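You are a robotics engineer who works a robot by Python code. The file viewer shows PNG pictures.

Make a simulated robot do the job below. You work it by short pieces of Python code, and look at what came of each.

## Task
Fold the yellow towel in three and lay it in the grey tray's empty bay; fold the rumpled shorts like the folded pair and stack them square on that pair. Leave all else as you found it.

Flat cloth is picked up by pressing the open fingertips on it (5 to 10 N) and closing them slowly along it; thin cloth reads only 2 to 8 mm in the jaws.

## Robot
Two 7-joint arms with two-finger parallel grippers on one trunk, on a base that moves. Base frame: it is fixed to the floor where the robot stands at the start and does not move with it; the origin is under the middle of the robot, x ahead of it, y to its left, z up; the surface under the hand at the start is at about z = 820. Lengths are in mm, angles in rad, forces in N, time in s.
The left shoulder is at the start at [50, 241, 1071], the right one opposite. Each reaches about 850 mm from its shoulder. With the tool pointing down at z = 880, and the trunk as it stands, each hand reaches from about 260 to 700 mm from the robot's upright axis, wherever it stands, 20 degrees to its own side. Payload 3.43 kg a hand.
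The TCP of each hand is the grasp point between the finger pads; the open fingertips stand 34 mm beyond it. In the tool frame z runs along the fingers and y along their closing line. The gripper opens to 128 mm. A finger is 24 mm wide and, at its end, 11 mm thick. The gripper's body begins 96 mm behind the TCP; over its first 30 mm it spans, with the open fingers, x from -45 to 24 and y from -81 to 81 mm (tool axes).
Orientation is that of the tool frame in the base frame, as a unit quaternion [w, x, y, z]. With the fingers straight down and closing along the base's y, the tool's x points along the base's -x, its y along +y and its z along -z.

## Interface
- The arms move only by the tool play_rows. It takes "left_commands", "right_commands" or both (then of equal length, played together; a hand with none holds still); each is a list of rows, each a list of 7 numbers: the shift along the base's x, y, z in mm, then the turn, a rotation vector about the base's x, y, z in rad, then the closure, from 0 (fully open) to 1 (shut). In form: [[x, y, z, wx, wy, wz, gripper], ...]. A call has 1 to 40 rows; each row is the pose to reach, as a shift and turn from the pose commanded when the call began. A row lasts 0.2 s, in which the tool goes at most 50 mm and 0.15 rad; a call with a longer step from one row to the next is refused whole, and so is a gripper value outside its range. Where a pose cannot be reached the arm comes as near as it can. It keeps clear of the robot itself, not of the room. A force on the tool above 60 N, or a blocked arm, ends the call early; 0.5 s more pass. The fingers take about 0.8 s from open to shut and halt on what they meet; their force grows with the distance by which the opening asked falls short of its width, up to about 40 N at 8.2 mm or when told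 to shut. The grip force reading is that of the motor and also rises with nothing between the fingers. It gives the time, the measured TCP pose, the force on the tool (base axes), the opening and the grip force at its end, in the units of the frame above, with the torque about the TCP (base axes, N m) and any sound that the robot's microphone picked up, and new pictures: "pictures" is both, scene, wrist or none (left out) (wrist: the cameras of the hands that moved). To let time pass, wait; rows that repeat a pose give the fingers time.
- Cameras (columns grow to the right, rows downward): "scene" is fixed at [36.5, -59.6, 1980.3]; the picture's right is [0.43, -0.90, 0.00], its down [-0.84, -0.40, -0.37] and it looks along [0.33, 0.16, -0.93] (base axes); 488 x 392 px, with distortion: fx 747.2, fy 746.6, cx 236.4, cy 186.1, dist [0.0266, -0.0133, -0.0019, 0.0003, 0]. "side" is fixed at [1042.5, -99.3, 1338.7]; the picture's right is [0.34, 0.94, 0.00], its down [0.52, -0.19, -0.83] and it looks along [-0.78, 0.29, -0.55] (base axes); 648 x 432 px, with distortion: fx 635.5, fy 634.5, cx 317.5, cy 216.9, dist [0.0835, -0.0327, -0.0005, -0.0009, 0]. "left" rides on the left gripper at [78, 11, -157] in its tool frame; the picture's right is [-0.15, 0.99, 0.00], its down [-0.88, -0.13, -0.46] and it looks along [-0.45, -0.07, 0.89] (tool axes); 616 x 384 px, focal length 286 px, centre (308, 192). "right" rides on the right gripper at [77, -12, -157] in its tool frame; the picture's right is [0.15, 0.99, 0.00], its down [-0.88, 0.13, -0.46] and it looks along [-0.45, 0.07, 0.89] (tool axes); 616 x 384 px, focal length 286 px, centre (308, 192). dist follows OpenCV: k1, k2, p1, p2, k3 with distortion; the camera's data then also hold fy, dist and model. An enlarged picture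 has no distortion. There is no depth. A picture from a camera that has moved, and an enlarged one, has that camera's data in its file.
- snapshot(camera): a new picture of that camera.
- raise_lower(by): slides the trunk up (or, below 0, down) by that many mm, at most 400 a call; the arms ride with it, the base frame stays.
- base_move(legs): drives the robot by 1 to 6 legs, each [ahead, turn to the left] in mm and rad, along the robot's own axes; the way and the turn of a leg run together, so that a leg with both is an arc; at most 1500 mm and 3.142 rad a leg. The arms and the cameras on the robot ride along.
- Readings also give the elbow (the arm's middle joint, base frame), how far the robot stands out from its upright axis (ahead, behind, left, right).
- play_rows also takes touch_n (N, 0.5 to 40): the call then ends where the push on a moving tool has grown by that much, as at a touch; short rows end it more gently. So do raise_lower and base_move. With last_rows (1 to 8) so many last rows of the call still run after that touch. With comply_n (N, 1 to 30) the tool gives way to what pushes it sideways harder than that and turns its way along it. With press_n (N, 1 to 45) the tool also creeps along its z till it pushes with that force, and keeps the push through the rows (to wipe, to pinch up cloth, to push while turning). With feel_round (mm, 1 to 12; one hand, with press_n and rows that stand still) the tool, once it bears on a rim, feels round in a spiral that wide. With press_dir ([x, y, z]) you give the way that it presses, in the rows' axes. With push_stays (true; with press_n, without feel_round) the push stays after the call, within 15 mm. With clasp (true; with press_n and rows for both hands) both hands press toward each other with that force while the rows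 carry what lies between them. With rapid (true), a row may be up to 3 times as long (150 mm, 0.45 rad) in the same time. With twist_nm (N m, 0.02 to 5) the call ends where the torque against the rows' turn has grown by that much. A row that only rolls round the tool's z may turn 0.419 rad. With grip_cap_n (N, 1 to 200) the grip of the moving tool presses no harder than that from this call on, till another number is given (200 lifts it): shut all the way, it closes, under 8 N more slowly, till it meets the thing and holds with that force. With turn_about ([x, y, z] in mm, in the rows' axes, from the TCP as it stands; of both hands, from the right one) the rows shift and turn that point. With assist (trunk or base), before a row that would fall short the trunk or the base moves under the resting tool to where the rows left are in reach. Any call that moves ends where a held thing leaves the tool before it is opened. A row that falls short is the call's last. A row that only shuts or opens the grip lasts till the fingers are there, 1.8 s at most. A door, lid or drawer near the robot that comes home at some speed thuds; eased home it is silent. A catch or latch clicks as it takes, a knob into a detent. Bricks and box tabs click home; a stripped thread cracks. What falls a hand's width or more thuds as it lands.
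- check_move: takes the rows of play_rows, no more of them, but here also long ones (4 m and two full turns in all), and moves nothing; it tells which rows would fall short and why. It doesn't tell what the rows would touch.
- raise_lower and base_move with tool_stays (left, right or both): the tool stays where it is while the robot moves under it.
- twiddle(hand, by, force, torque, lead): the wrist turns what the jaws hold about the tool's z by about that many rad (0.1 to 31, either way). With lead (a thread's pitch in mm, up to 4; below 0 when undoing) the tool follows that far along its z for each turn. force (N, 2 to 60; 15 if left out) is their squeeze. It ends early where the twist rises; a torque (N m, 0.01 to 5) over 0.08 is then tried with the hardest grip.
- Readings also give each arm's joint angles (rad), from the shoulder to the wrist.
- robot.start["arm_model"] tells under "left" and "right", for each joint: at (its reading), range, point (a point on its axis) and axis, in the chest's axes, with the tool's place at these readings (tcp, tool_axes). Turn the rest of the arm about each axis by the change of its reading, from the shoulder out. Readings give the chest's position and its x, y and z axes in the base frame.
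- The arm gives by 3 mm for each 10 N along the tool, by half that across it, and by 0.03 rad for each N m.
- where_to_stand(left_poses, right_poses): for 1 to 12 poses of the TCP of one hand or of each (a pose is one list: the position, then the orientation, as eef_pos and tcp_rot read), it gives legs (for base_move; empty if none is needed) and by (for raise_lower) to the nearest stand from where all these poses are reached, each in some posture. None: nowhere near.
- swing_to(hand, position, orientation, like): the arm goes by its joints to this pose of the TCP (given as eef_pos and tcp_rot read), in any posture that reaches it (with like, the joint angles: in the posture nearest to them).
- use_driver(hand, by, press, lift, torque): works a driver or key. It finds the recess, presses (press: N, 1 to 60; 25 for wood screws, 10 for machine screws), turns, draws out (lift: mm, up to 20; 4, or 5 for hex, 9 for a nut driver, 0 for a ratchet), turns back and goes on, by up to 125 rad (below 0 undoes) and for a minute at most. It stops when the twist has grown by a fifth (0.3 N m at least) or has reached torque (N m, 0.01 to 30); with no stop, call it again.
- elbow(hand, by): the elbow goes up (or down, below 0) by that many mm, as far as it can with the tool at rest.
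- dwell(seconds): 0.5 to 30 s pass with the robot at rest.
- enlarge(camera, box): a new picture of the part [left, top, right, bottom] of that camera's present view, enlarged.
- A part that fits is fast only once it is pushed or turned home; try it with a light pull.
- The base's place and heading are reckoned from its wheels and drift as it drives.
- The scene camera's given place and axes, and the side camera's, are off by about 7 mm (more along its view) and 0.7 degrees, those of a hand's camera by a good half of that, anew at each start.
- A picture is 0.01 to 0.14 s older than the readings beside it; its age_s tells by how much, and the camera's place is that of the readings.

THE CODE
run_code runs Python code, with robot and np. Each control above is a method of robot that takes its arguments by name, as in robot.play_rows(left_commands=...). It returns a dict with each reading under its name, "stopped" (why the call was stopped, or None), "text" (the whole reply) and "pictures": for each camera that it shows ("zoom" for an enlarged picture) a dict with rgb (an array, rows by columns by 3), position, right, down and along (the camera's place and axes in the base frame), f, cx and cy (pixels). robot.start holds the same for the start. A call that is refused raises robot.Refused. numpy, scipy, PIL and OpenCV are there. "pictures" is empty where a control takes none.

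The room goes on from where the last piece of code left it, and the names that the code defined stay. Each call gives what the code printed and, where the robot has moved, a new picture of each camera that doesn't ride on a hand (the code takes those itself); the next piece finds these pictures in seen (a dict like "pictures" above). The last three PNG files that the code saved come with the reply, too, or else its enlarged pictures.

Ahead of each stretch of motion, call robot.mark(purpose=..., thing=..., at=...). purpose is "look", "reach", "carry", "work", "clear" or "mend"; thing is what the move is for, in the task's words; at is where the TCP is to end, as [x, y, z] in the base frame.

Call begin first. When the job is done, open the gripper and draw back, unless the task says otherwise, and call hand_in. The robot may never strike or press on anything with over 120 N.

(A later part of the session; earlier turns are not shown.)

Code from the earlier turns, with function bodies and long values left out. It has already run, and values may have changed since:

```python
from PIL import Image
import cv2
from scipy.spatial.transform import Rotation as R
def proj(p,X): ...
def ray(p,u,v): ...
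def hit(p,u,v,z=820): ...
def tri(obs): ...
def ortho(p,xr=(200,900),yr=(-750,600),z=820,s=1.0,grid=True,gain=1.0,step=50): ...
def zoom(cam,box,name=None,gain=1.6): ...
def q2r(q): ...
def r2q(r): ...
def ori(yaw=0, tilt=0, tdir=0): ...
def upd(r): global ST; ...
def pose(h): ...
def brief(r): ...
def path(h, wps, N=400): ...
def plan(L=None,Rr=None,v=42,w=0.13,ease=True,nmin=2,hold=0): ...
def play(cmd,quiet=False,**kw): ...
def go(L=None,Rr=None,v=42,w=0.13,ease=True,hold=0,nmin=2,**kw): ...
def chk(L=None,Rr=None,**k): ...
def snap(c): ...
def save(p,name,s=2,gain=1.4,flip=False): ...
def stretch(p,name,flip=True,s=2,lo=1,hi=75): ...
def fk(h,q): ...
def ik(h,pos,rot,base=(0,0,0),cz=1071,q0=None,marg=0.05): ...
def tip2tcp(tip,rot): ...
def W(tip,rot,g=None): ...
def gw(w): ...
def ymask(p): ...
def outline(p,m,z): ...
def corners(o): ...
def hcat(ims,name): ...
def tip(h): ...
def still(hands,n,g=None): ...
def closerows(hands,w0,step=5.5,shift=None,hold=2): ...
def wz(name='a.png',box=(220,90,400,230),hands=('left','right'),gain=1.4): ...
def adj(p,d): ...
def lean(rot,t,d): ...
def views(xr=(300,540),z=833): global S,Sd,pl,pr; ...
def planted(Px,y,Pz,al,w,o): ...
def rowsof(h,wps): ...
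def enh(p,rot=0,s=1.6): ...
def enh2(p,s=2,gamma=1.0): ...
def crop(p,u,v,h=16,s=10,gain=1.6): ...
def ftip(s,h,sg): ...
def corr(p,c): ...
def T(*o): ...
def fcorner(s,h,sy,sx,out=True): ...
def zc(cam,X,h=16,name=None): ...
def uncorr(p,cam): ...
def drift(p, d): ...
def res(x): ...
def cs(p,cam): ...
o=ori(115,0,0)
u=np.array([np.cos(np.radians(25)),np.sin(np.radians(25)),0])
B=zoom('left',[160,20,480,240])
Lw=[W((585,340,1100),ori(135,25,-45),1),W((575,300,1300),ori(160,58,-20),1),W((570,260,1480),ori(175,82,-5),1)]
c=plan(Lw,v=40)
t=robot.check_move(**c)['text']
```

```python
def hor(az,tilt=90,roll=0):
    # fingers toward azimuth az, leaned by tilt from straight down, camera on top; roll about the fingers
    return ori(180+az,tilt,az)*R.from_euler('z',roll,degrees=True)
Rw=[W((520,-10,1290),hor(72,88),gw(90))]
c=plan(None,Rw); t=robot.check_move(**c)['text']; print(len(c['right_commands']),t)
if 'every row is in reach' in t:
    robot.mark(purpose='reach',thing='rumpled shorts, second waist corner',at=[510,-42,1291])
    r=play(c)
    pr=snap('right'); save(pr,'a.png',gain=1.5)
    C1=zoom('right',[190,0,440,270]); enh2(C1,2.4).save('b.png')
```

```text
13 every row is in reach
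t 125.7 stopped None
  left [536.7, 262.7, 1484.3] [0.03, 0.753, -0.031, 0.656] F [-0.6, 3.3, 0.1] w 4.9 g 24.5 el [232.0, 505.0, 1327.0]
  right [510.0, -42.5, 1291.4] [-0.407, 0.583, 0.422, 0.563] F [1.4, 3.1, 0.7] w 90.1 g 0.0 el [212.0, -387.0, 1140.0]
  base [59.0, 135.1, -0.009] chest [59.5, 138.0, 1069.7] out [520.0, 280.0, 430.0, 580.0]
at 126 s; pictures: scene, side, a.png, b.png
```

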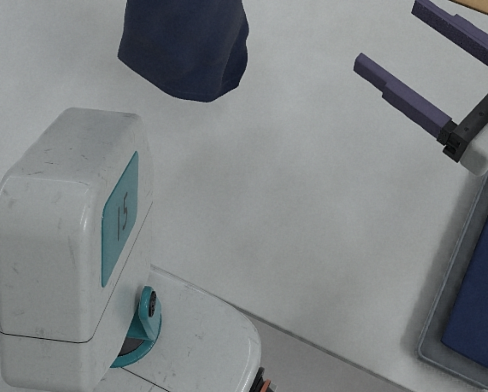

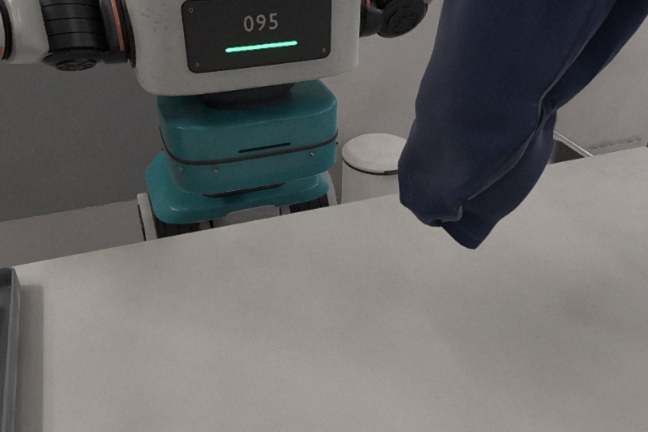

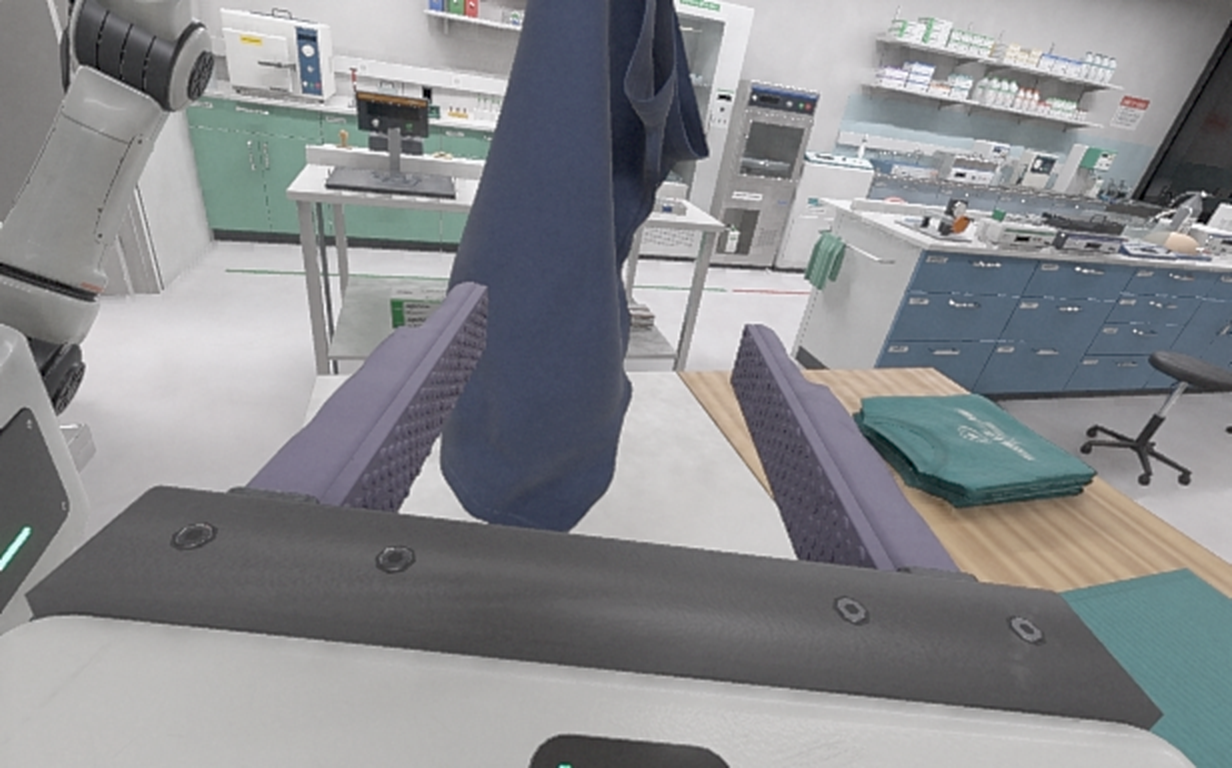

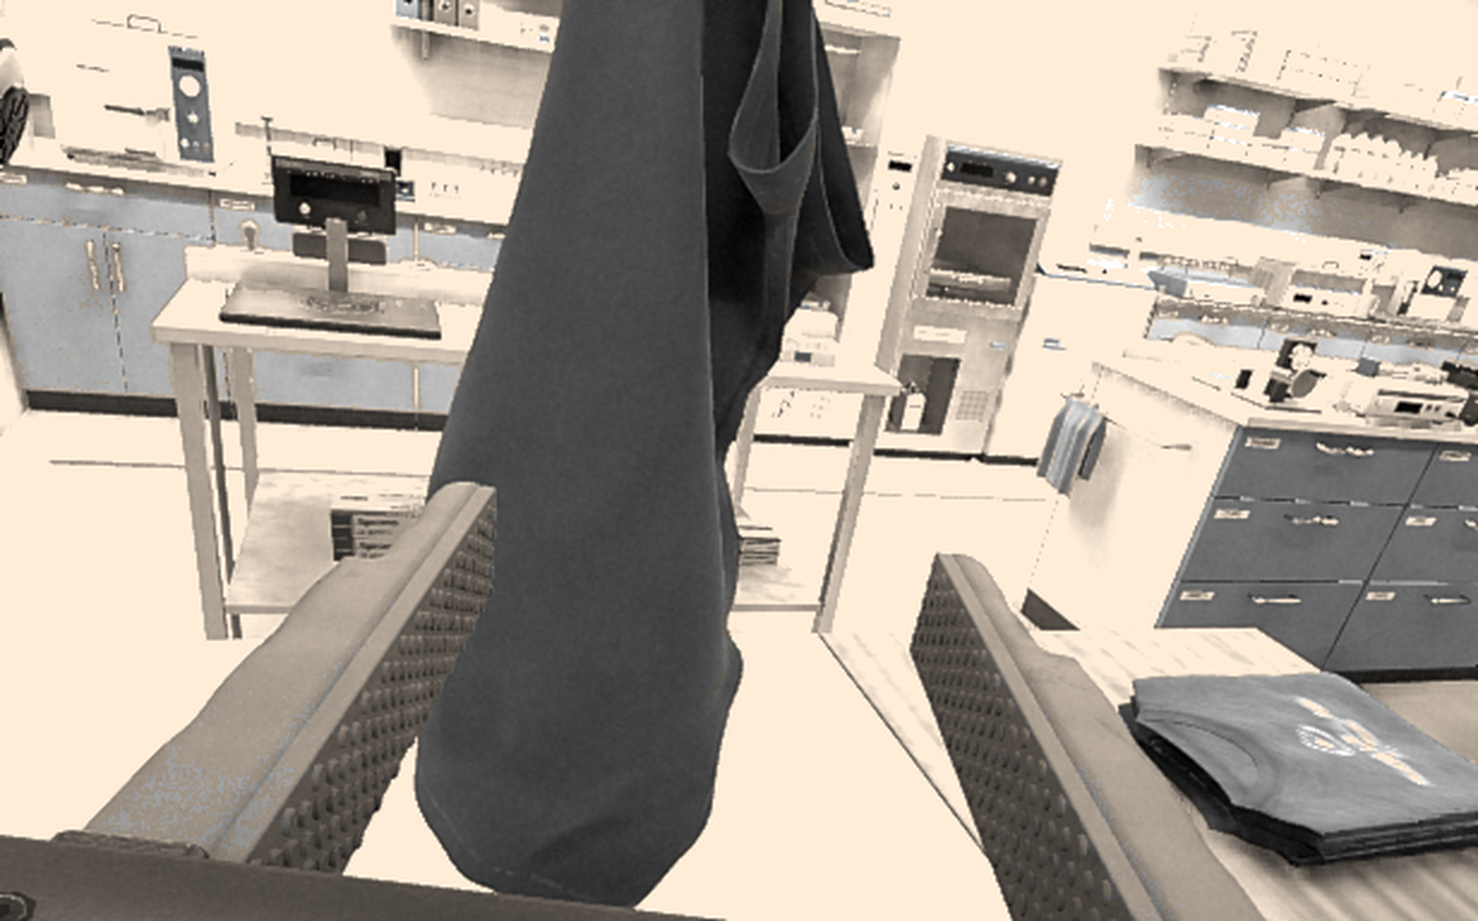

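```python
def enh3(p,s=2,lo=None,hi=None):
    im=p['rgb'].astype(np.float32); g=cv2.GaussianBlur(im.mean(-1),(0,0),0.7); m=(im[...,2]>im[...,0]*1.2+3)&(g<110)
    a,b=np.percentile(g[m],0.5),np.percentile(g[m],98)
    o=np.clip((g-a*0.5)/(b*1.15-a*0.5),0,1)*255
    o=np.stack([o,o,o],-1); o[~m]=o[~m]*np.array([1,0.93,0.85])
    I=Image.fromarray(o.astype(np.uint8)); return I.resize((int(I.width*s),int(I.height*s)),Image.LANCZOS)
C2=zoom('right',[270,0,390,130]); enh3(C2,2.4).save('a.png')
enh3(zoom('left',[270,110,400,260]),2.2).save('b.png')
enh3(zoom('side',[380,0,648,260]),2).save('c.png')
for u,v in [(770/2.4,190/2.4),(870/2.4,265/2.4)]:
    d=ray(C1,u,v); print(np.round(C1['position']+d*(260-C1['position'][1])/d[1]))
```

```text
[ 624.  260. 1348.]
[ 681.  260. 1322.]
at 126 s; pictures: a.png, b.png, c.png
```

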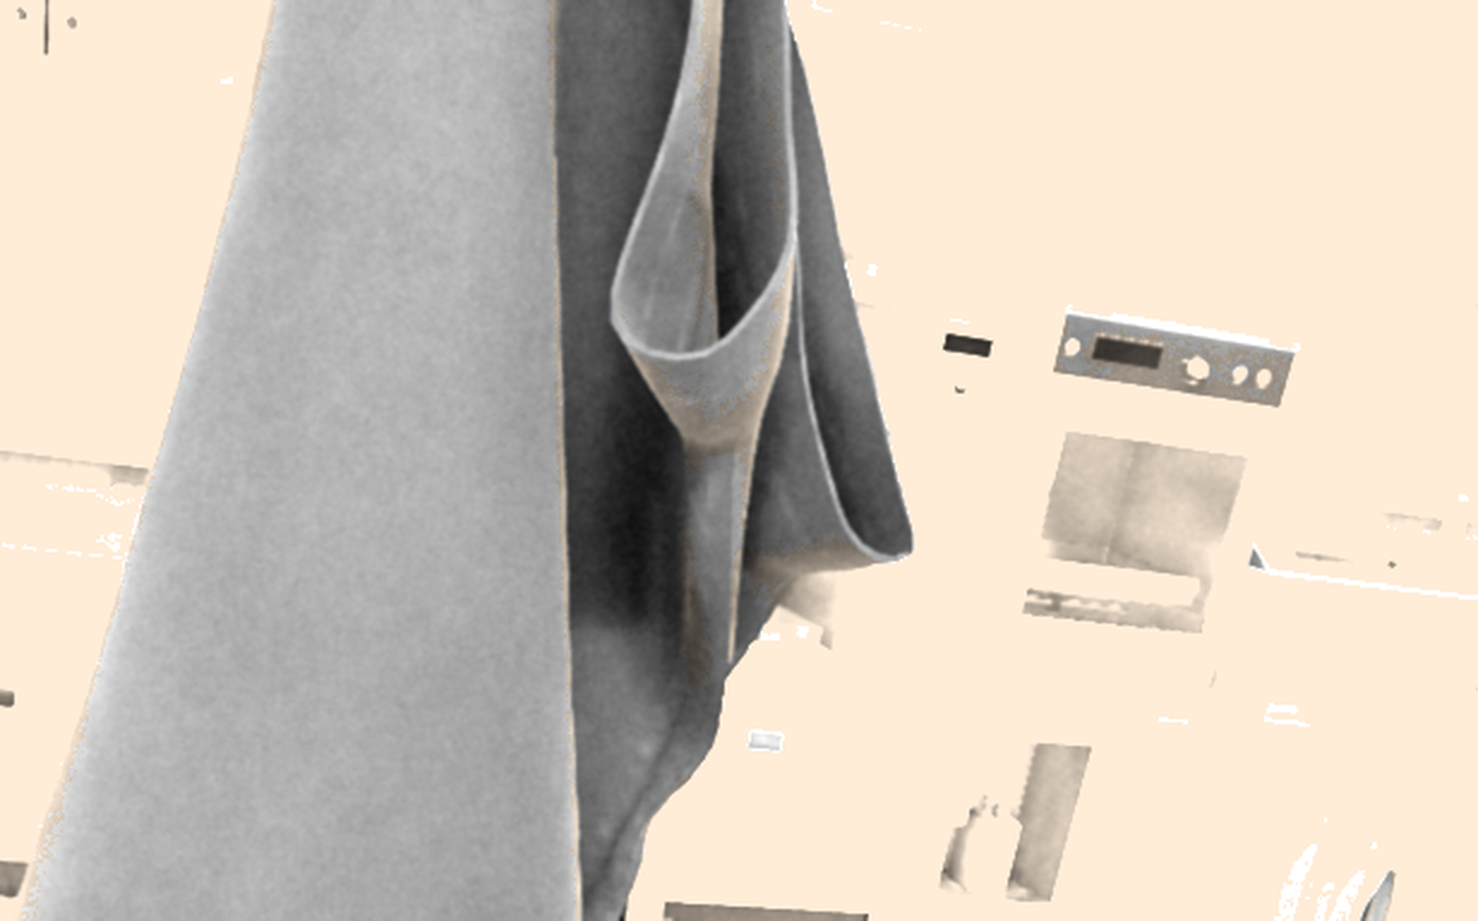

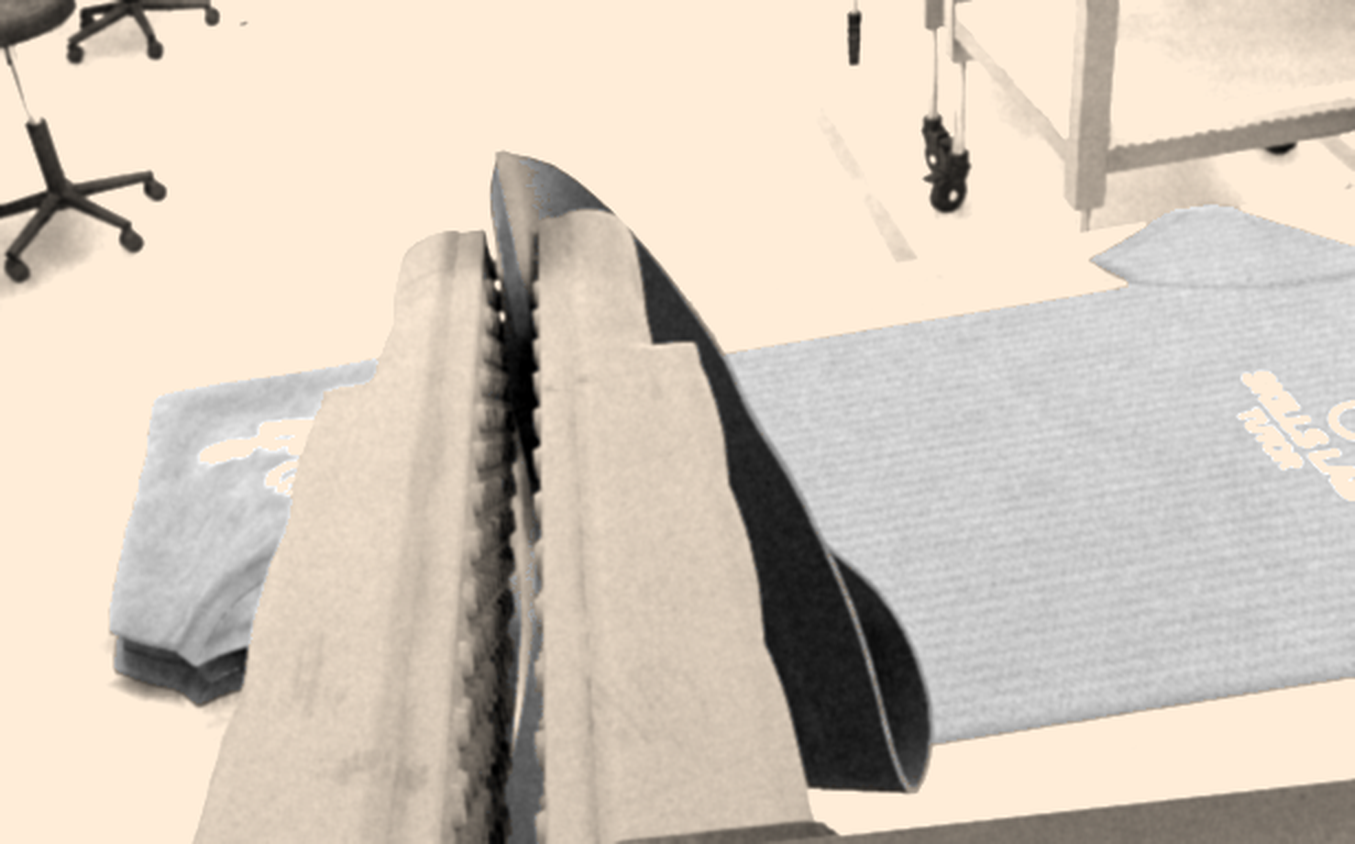

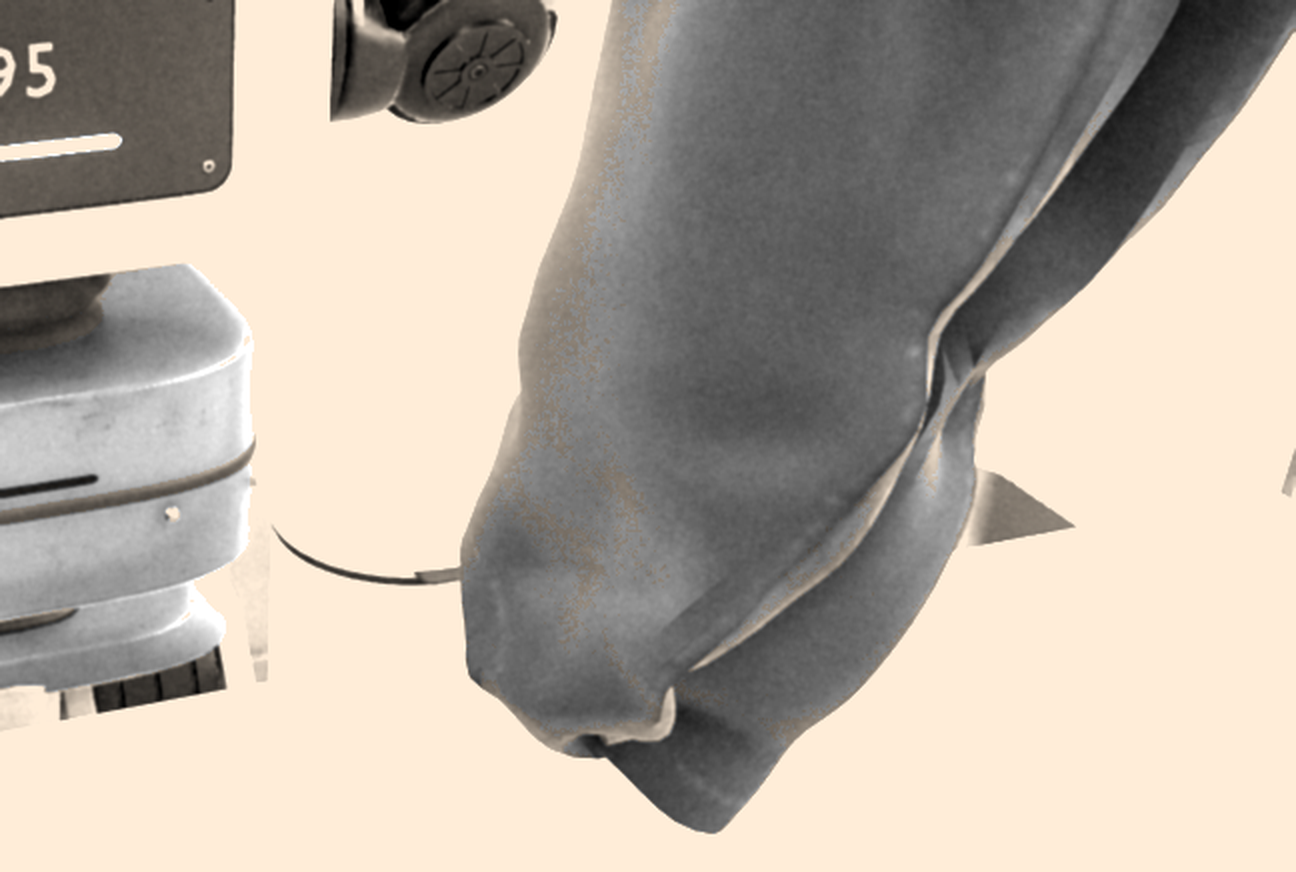

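```python
D1=zoom('left',[270,110,400,260])
print(T((D1,915/2.2,790/2.2),(C2,905/2.4,555/2.4)))
print(T((D1,915/2.2,790/2.2),(C2,680/2.4,355/2.4)))
Sd=snap('side');pr=snap('right')
print('bottom',T((cs(Sd,'side'),474,248),(cs(snap('scene'),'scene'),122,60)))
print(tip('left'))
```

```text
([636.0, 190.0, 1323.0], [11.0, 11.0])
([595.0, 203.0, 1356.0], [2.6, 2.6])
bottom ([530.0, 347.0, 906.0], [50.9, 50.9])
[ 570.25322526  259.7787125  1479.6473498 ]
at 126 s; pictures: 251_zoom.png
```

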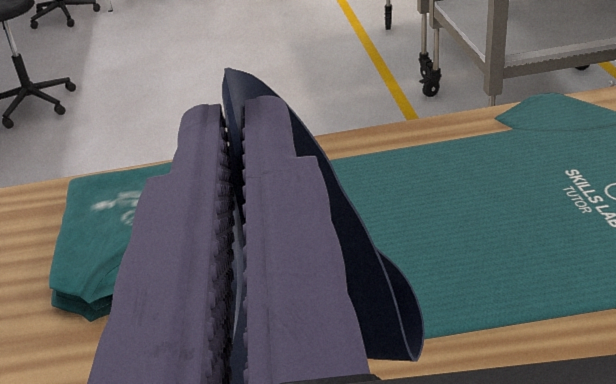

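```python
oA=hor(76,68)
zA=oA.apply([0,0,1])
tgt=np.array([598,205,1366.])
Rw=[W(tgt-zA*85,oA,gw(60))]
c=plan(None,Rw,v=35); t=robot.check_move(**c)['text']; print(len(c['right_commands']),t)
if 'every row is in reach' in t:
    robot.mark(purpose='reach',thing='rumpled shorts, waist corner',at=[595,190,1375])
    r=play(c)
    pr=snap('right'); save(pr,'a.png',gain=1.5)
    C3=zoom('right',[190,0,440,230]); enh3(C3,2.2).save('b.png')
    D2=zoom('left',[270,110,400,260],'c.png')
```

```text
8 every row is in reach
t 127.8 stopped None
  left [536.6, 262.5, 1484.3] [0.031, 0.753, -0.032, 0.656] F [-1.6, 2.1, -0.9] w 4.9 g 24.2 el [233.0, 506.0, 1328.0]
  right [570.2, 98.4, 1410.1] [-0.346, 0.652, 0.511, 0.441] F [1.0, 2.2, 1.5] w 60.8 g 0.1 el [314.0, -184.0, 1288.0]
  base [59.0, 135.0, -0.009] chest [59.5, 137.9, 1071.1] out [560.0, 280.0, 430.0, 370.0]
at 128 s; pictures: scene, side, a.png, b.png, c.png
```

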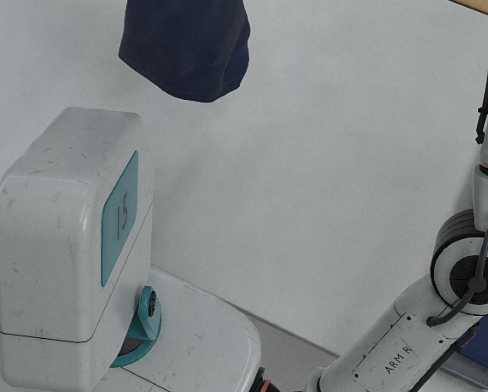

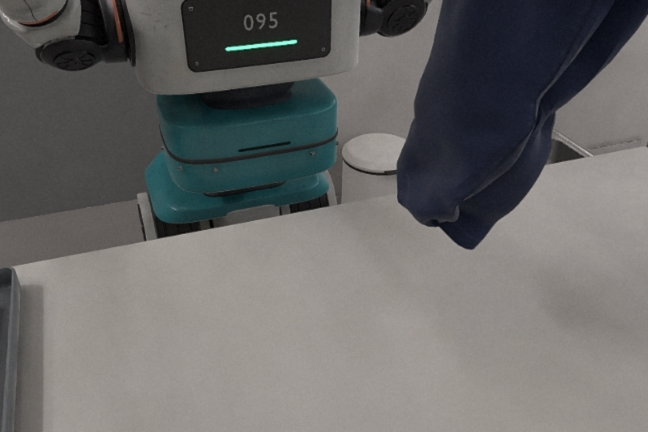

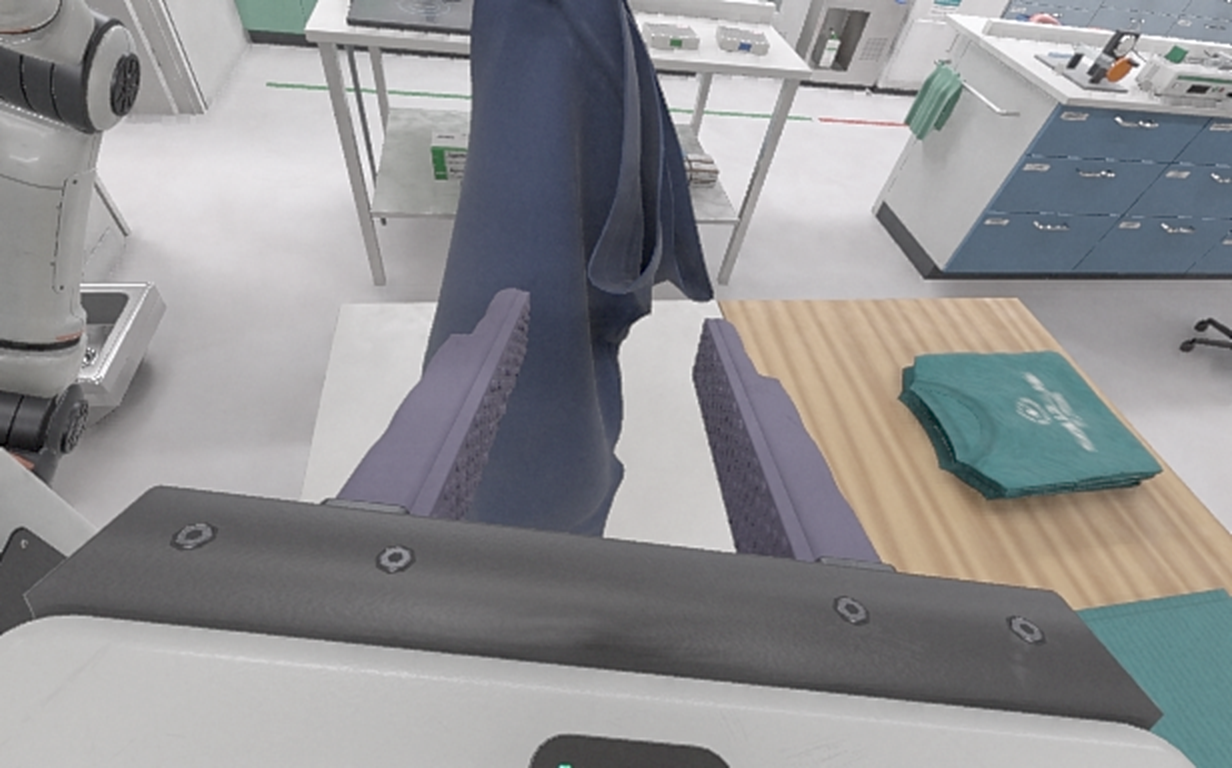

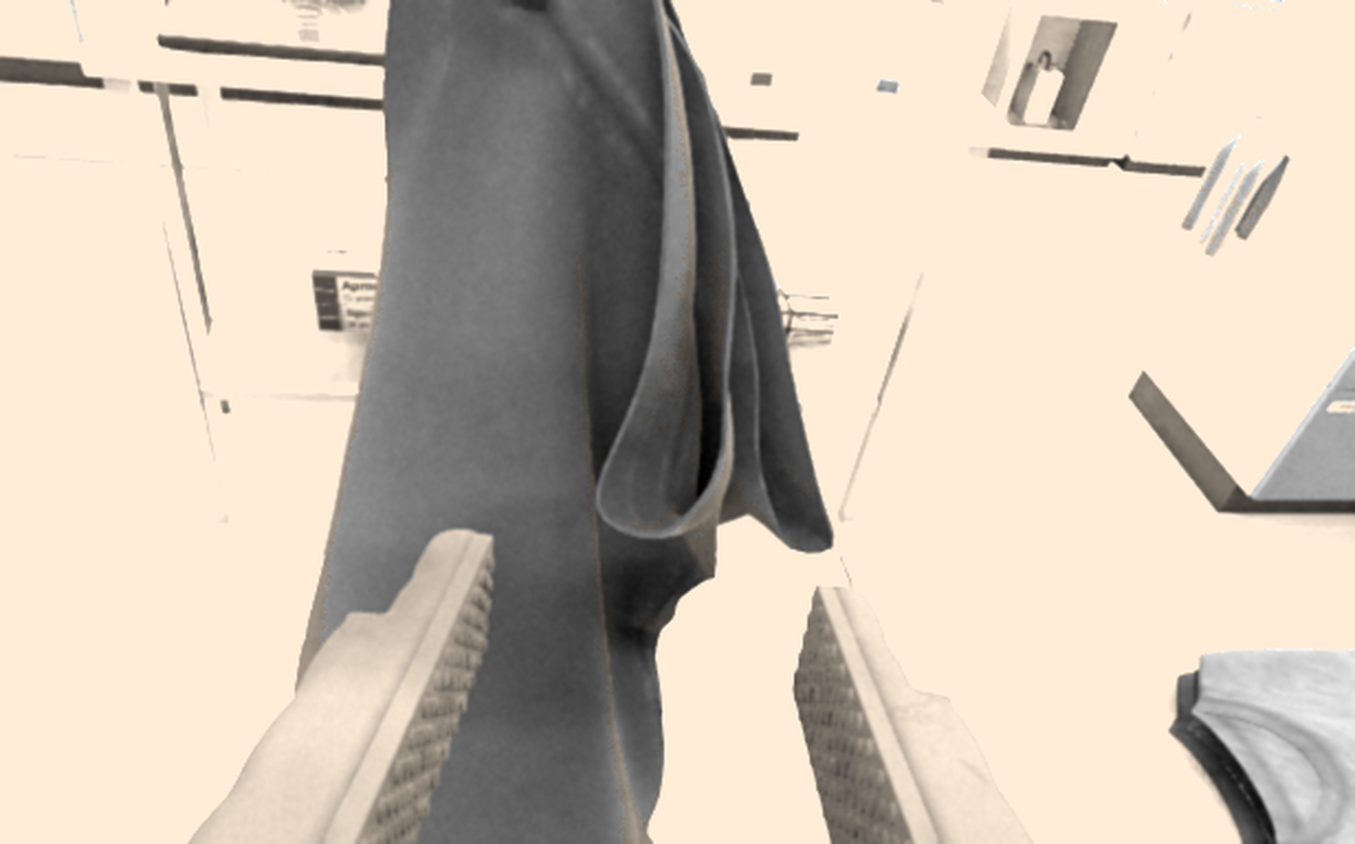

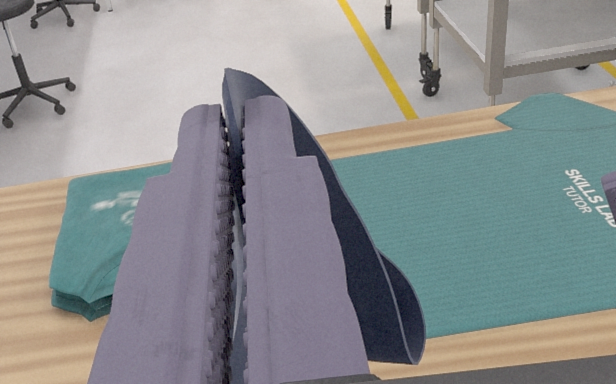

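```python
print('A bottom',T((C3,650/2.2,538/2.2),(C2,680/2.4,356/2.4)))
print('A left',T((C3,598/2.2,500/2.2),(C2,612/2.4,305/2.4)))
print('A with left cam',T((C3,650/2.2,538/2.2),(C2,680/2.4,356/2.4),(D2,420,363)))
print('B',T((C3,822/2.2,550/2.2),(C2,900/2.4,557/2.4)))
C4=zoom('right',[270,80,380,180]); enh3(C4,2.2).save('b.png')
```

```text
A bottom ([596.0, 199.0, 1358.0], [0.1, 0.1])
A left ([584.0, 207.0, 1364.0], [1.1, 1.1])
A with left cam ([595.0, 201.0, 1355.0], [1.4, 2.8, 4.0])
B ([664.0, 230.0, 1324.0], [0.2, 0.2])
at 128 s; pictures: b.png
```

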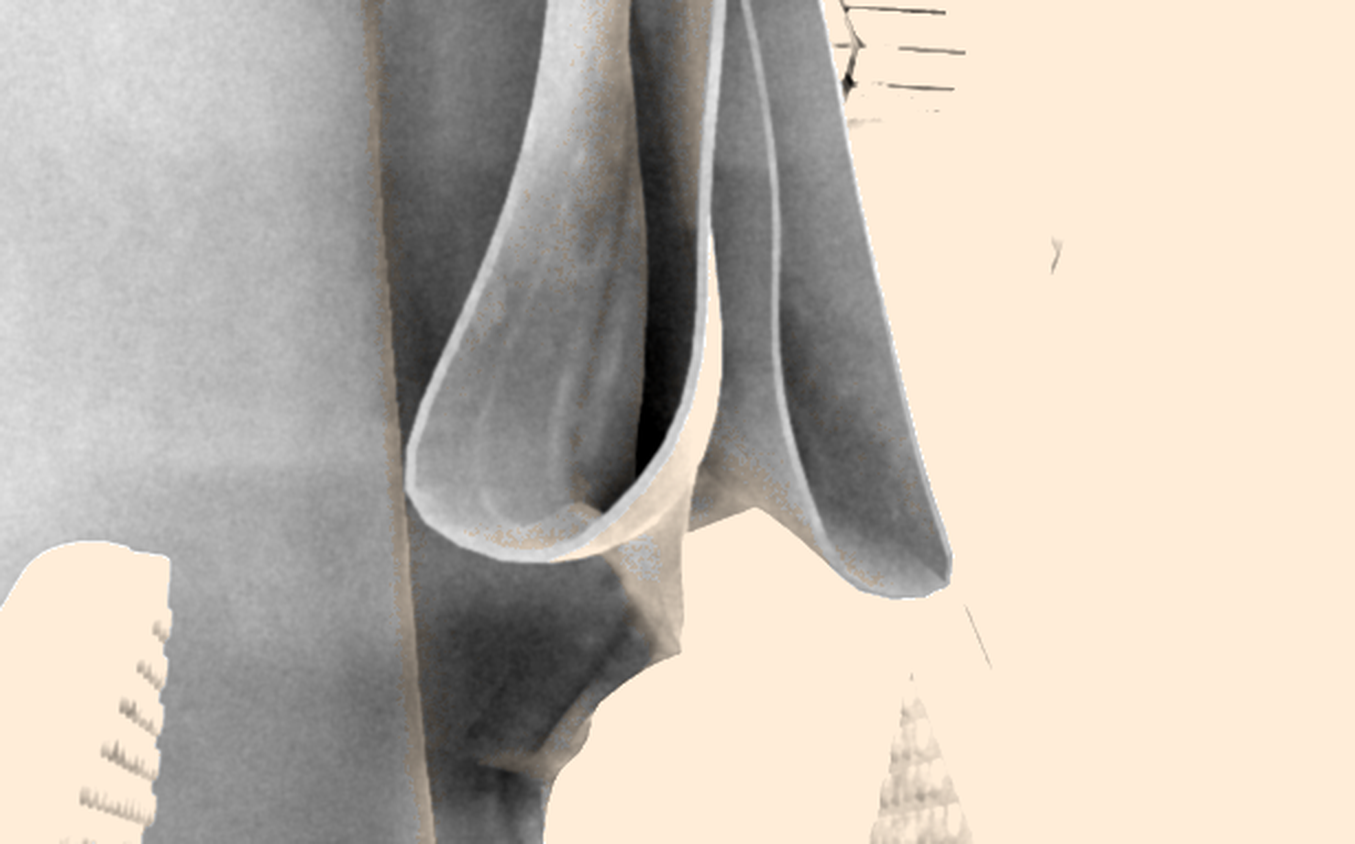

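```python
xA=oA.apply([1,0,0])
g=np.array([600,199,1357.])+zA*23+xA*17
print(g,xA)
robot.mark(purpose='reach',thing='rumpled shorts, waist corner',at=list(tip2tcp(g,oA)))
r=go(None,[W(g-zA*35,oA,gw(48)),W(g,oA,gw(48))],v=20)
enh3(zoom('right',[220,60,420,230]),2.0).save('a.png')
r=play(closerows(['right'],48,step=16,hold=2))
enh3(zoom('right',[220,60,420,230]),2.0).save('b.png')
```

```text
[ 606.69967387  225.87092423 1364.14617388] [0.09062554 0.36347918 0.92718385]
t 130.0 stopped None
  left [536.8, 262.6, 1484.3] [0.03, 0.753, -0.031, 0.656] F [-1.7, 1.9, -1.0] w 4.9 g 24.5 el [233.0, 506.0, 1328.0]
  right [600.0, 194.7, 1377.5] [-0.345, 0.654, 0.508, 0.441] F [0.1, 1.8, 1.1] w 49.4 g 0.1 el [337.0, -125.0, 1278.0]
  base [59.0, 135.0, -0.009] chest [59.5, 137.9, 1071.2] out [580.0, 280.0, 430.0, 320.0]
t 137.7 stopped None
  left [536.8, 262.8, 1484.3] [0.03, 0.753, -0.031, 0.656] F [-1.8, 2.0, -1.1] w 4.9 g 24.3 el [233.0, 506.0, 1328.0]
  right [599.8, 195.0, 1377.4] [-0.346, 0.654, 0.509, 0.44] F [0.1, 2.2, 1.0] w 3.0 g 40.0 el [337.0, -124.0, 1278.0]
  base [59.0, 135.1, -0.009] chest [59.5, 138.0, 1071.2] out [580.0, 280.0, 430.0, 320.0]
at 138 s; pictures: scene, side, a.png, b.png
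```

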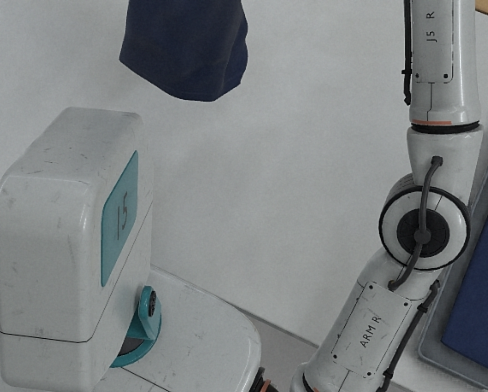

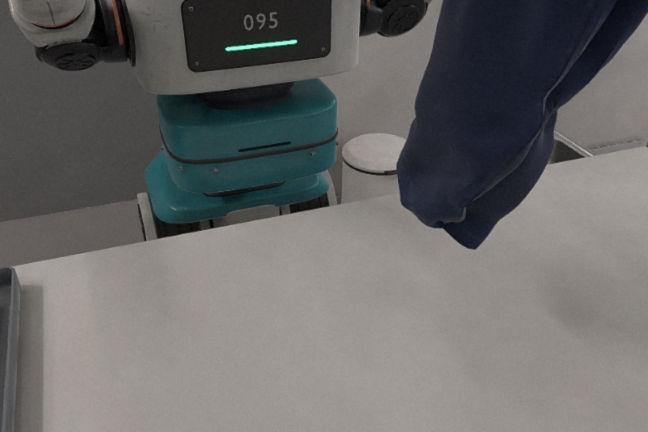

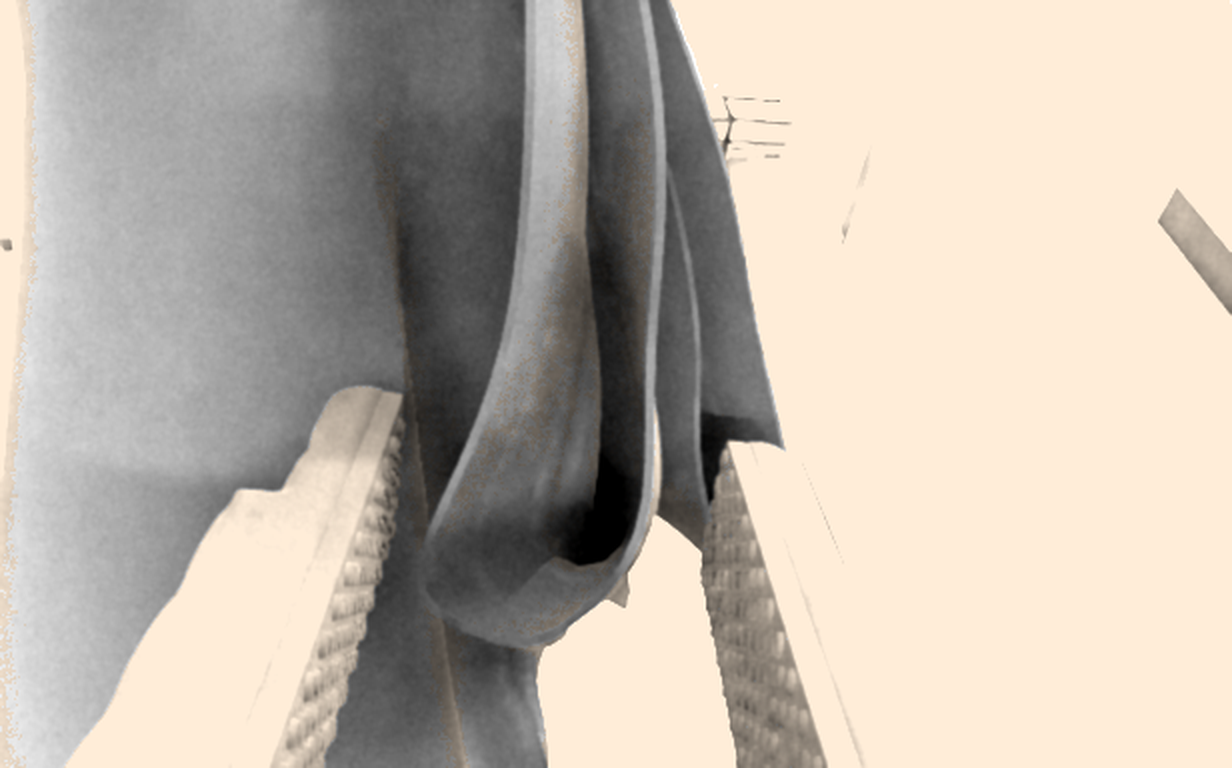

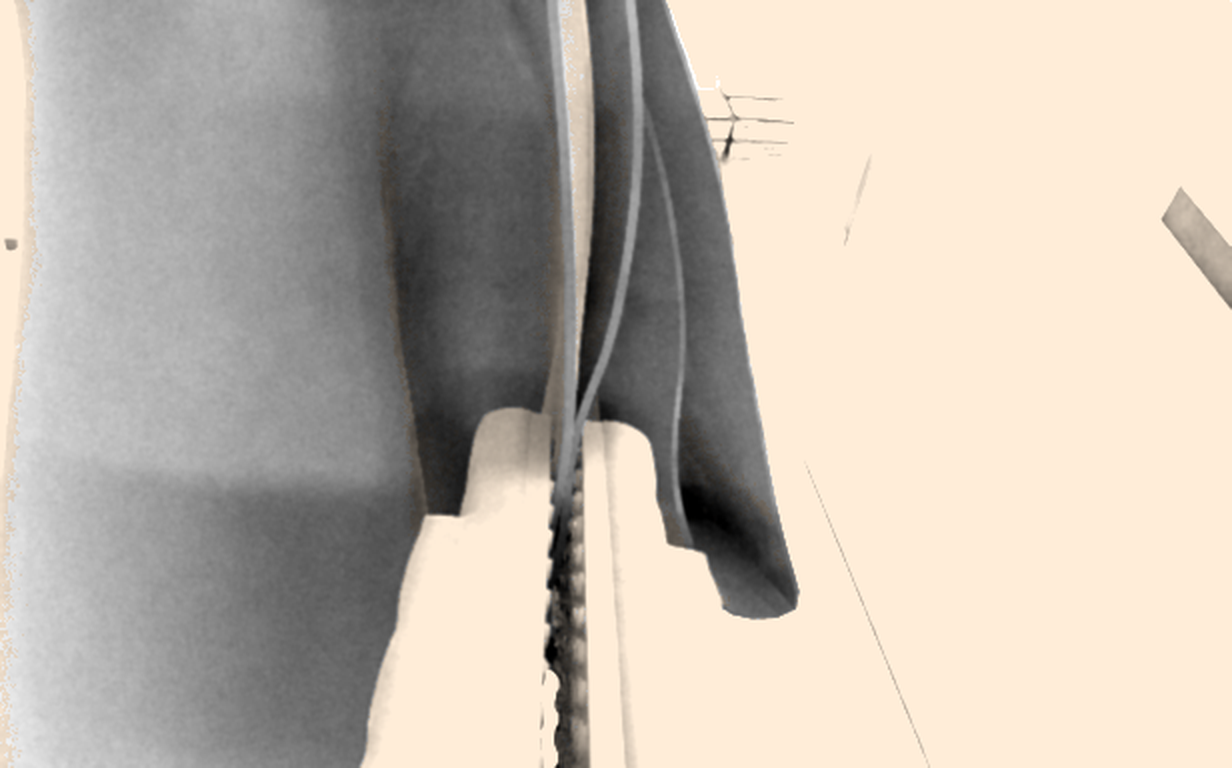

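```python
robot.mark(purpose='work',thing='rumpled shorts, hang them from one waist corner',at=[560,60,1480])
r=upd(robot.raise_lower(by=100)); brief(r)
Lw=[W((580,245,1490),hor(-5,82),1)]; Rw=[W((585,115,1470),hor(78,50),1)]
c=plan(Lw,Rw,v=30); t=robot.check_move(**c)['text']; print(t)
oRh=lean(ori(-90,10,90),50,0)
if 'every row is in reach' in t:
    r=play(c)
    robot.mark(purpose='clear',thing='rumpled shorts, waistband middle',at=[500,280,1490])
    r=play({'left_commands':[[0,0,0,0,0,0,gw(30)],[-15,5,3,0,0,0,gw(50)],[-50,20,5,0,0,0,gw(60)]]})
    Lw=[W((470,400,1330),hor(-35,80),gw(60)),W((500,370,1160),hor(-62,80),gw(60))]; Rw=[W((580,90,1470),lean(ori(-90,30,90),25,0),1),W((570,60,1460),oRh,1)]
    c=plan(Lw,Rw,v=40); t=robot.check_move(**c)['text']; print(t)
```

```text
t 139.5 stopped None
  left [537.6, 263.3, 1583.0] [0.03, 0.754, -0.031, 0.655] F [-1.8, 2.0, 1.7] w 4.9 g 24.5 el [233.0, 506.0, 1427.0]
  right [600.6, 195.1, 1476.2] [-0.346, 0.654, 0.509, 0.44] F [0.5, 2.4, 0.6] w 3.0 g 40.1 el [335.0, -124.0, 1381.0]
  base [59.1, 135.1, -0.009] chest [59.8, 138.1, 1170.5] out [580.0, 280.0, 430.0, 320.0]
right hand would fall short: row 3, 4, 5, 6 (row 3: the arm is stretched; short by 17.0 mm and 0.052 rad; the last pose is in reach with the trunk moved by 50.0 mm; with assist the robot looks for a place from which the rows are in reach)
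at 140 s; pictures: scene, side
```

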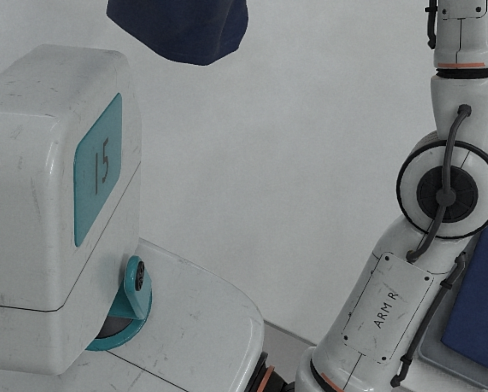

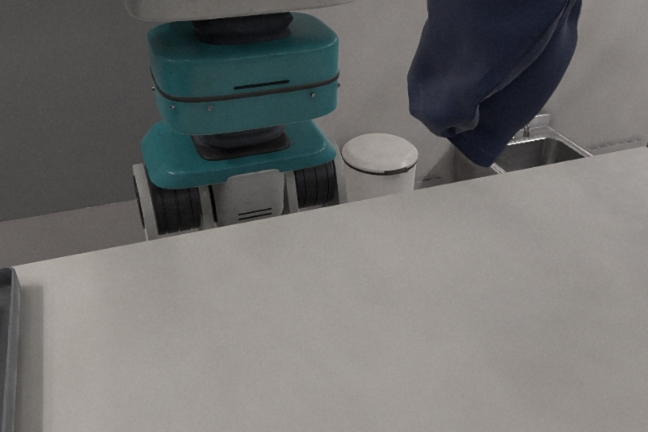

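```python
Lw=[W((545,235,1470),hor(-8,82),1)]; Rw=[W((550,108,1440),hor(72,58),1)]
c=plan(Lw,Rw,v=30); t=robot.check_move(**c)['text']; print(t)
oRh=lean(ori(-90,12,90),52,0)
if 'every row is in reach' in t:
    robot.mark(purpose='work',thing='rumpled shorts, hang them from one waist corner',at=[540,80,1458])
    r=play(c)
    robot.mark(purpose='clear',thing='rumpled shorts, waistband middle',at=[460,260,1480])
    r=play({'left_commands':[[0,0,0,0,0,0,gw(30)],[-15,5,3,0,0,0,gw(50)],[-50,20,5,0,0,0,gw(60)]]})
    Lw=[W((470,380,1330),hor(-35,80),gw(60)),W((490,340,1150),hor(-62,82),gw(60))]; Rw=[W((560,80,1445),lean(ori(-90,35,90),32,0),1),W((560,50,1450),oRh,1)]
    c=plan(Lw,Rw,v=40); t=robot.check_move(**c)['text']; print(t)
    if 'every row is in reach' in t:
        robot.mark(purpose='reach',thing='rumpled shorts, second waist corner',at=[475,370,1155])
        r=play(c)
        pl=snap('left'); save(pl,'a.png',gain=1.5)
```

```text
every row is in reach
t 142.7 stopped None
  left [509.2, 235.6, 1475.4] [0.052, 0.752, -0.061, 0.655] F [-1.6, -4.9, 0.6] w 5.3 g 25.4 el [235.0, 550.0, 1399.0]
  right [539.3, 84.5, 1457.9] [-0.282, 0.707, 0.52, 0.387] F [-0.1, 10.2, 0.3] w 3.0 g 40.0 el [286.0, -229.0, 1391.0]
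  base [59.1, 135.1, -0.009] chest [59.6, 138.3, 1170.6] out [520.0, 280.0, 470.0, 430.0]
t 145.4 stopped None
  left [460.4, 259.7, 1480.3] [0.048, 0.752, -0.054, 0.655] F [-2.2, 2.1, 2.4] w 60.0 g 0.0 el [221.0, 569.0, 1391.0]
  right [540.4, 80.4, 1457.7] [-0.283, 0.708, 0.516, 0.391] F [0.5, 1.4, -1.8] w 3.0 g 40.3 el [285.0, -233.0, 1390.0]
  base [59.1, 135.0, -0.009] chest [59.8, 137.8, 1170.7] out [520.0, 280.0, 490.0, 430.0]
every row is in reach
t 148.7 stopped None
  left [473.9, 370.0, 1154.7] [0.335, 0.645, -0.389, 0.565] F [-2.3, 1.5, 3.1] w 60.0 g 0.1 el [89.0, 686.0, 1131.9]
  right [533.3, 42.6, 1471.5] [0.241, 0.599, 0.665, 0.375] F [3.3, 0.7, -0.9] w 3.0 g 40.1 el [220.0, -213.0, 1439.0]
  base [59.0, 135.1, -0.009] chest [59.4, 137.9, 1170.6] out [510.0, 280.0, 610.0, 420.0]
at 149 s; pictures: scene, side, a.png
```

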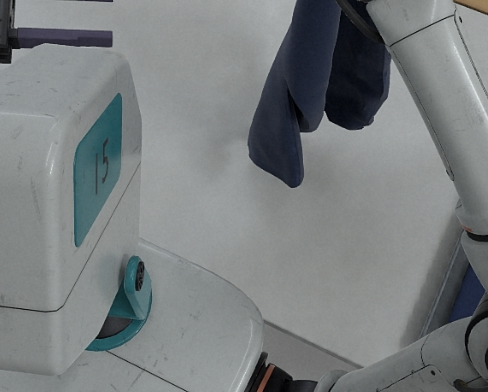

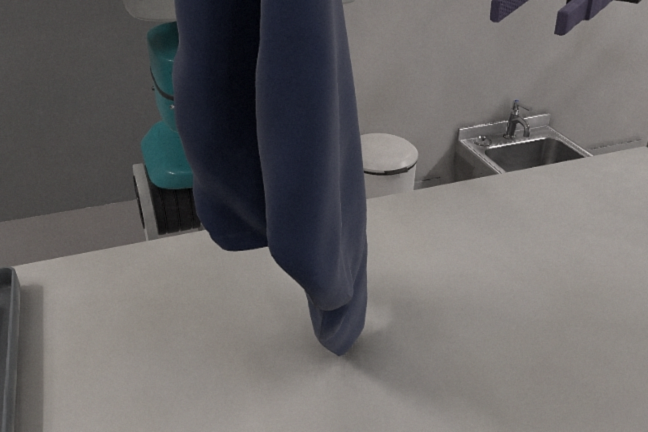

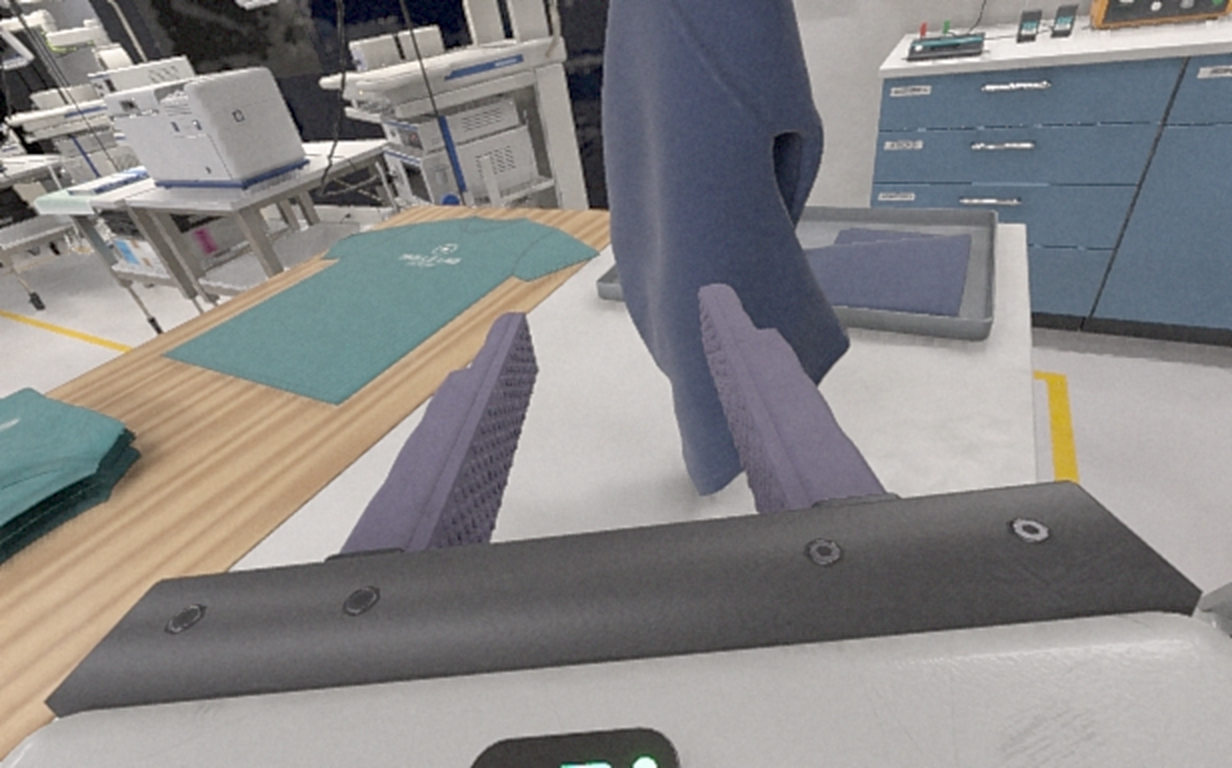

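```python
E1=zoom('left',[280,0,450,200]); enh3(E1,2.2).save('a.png')
E2=zoom('side',[150,0,400,370]); enh3(E2,2.2).save('b.png')
E3=zoom('right',[150,60,500,280]); enh3(E3,2).save('c.png')
```

```text
at 153 s; pictures: a.png, b.png, c.png
```

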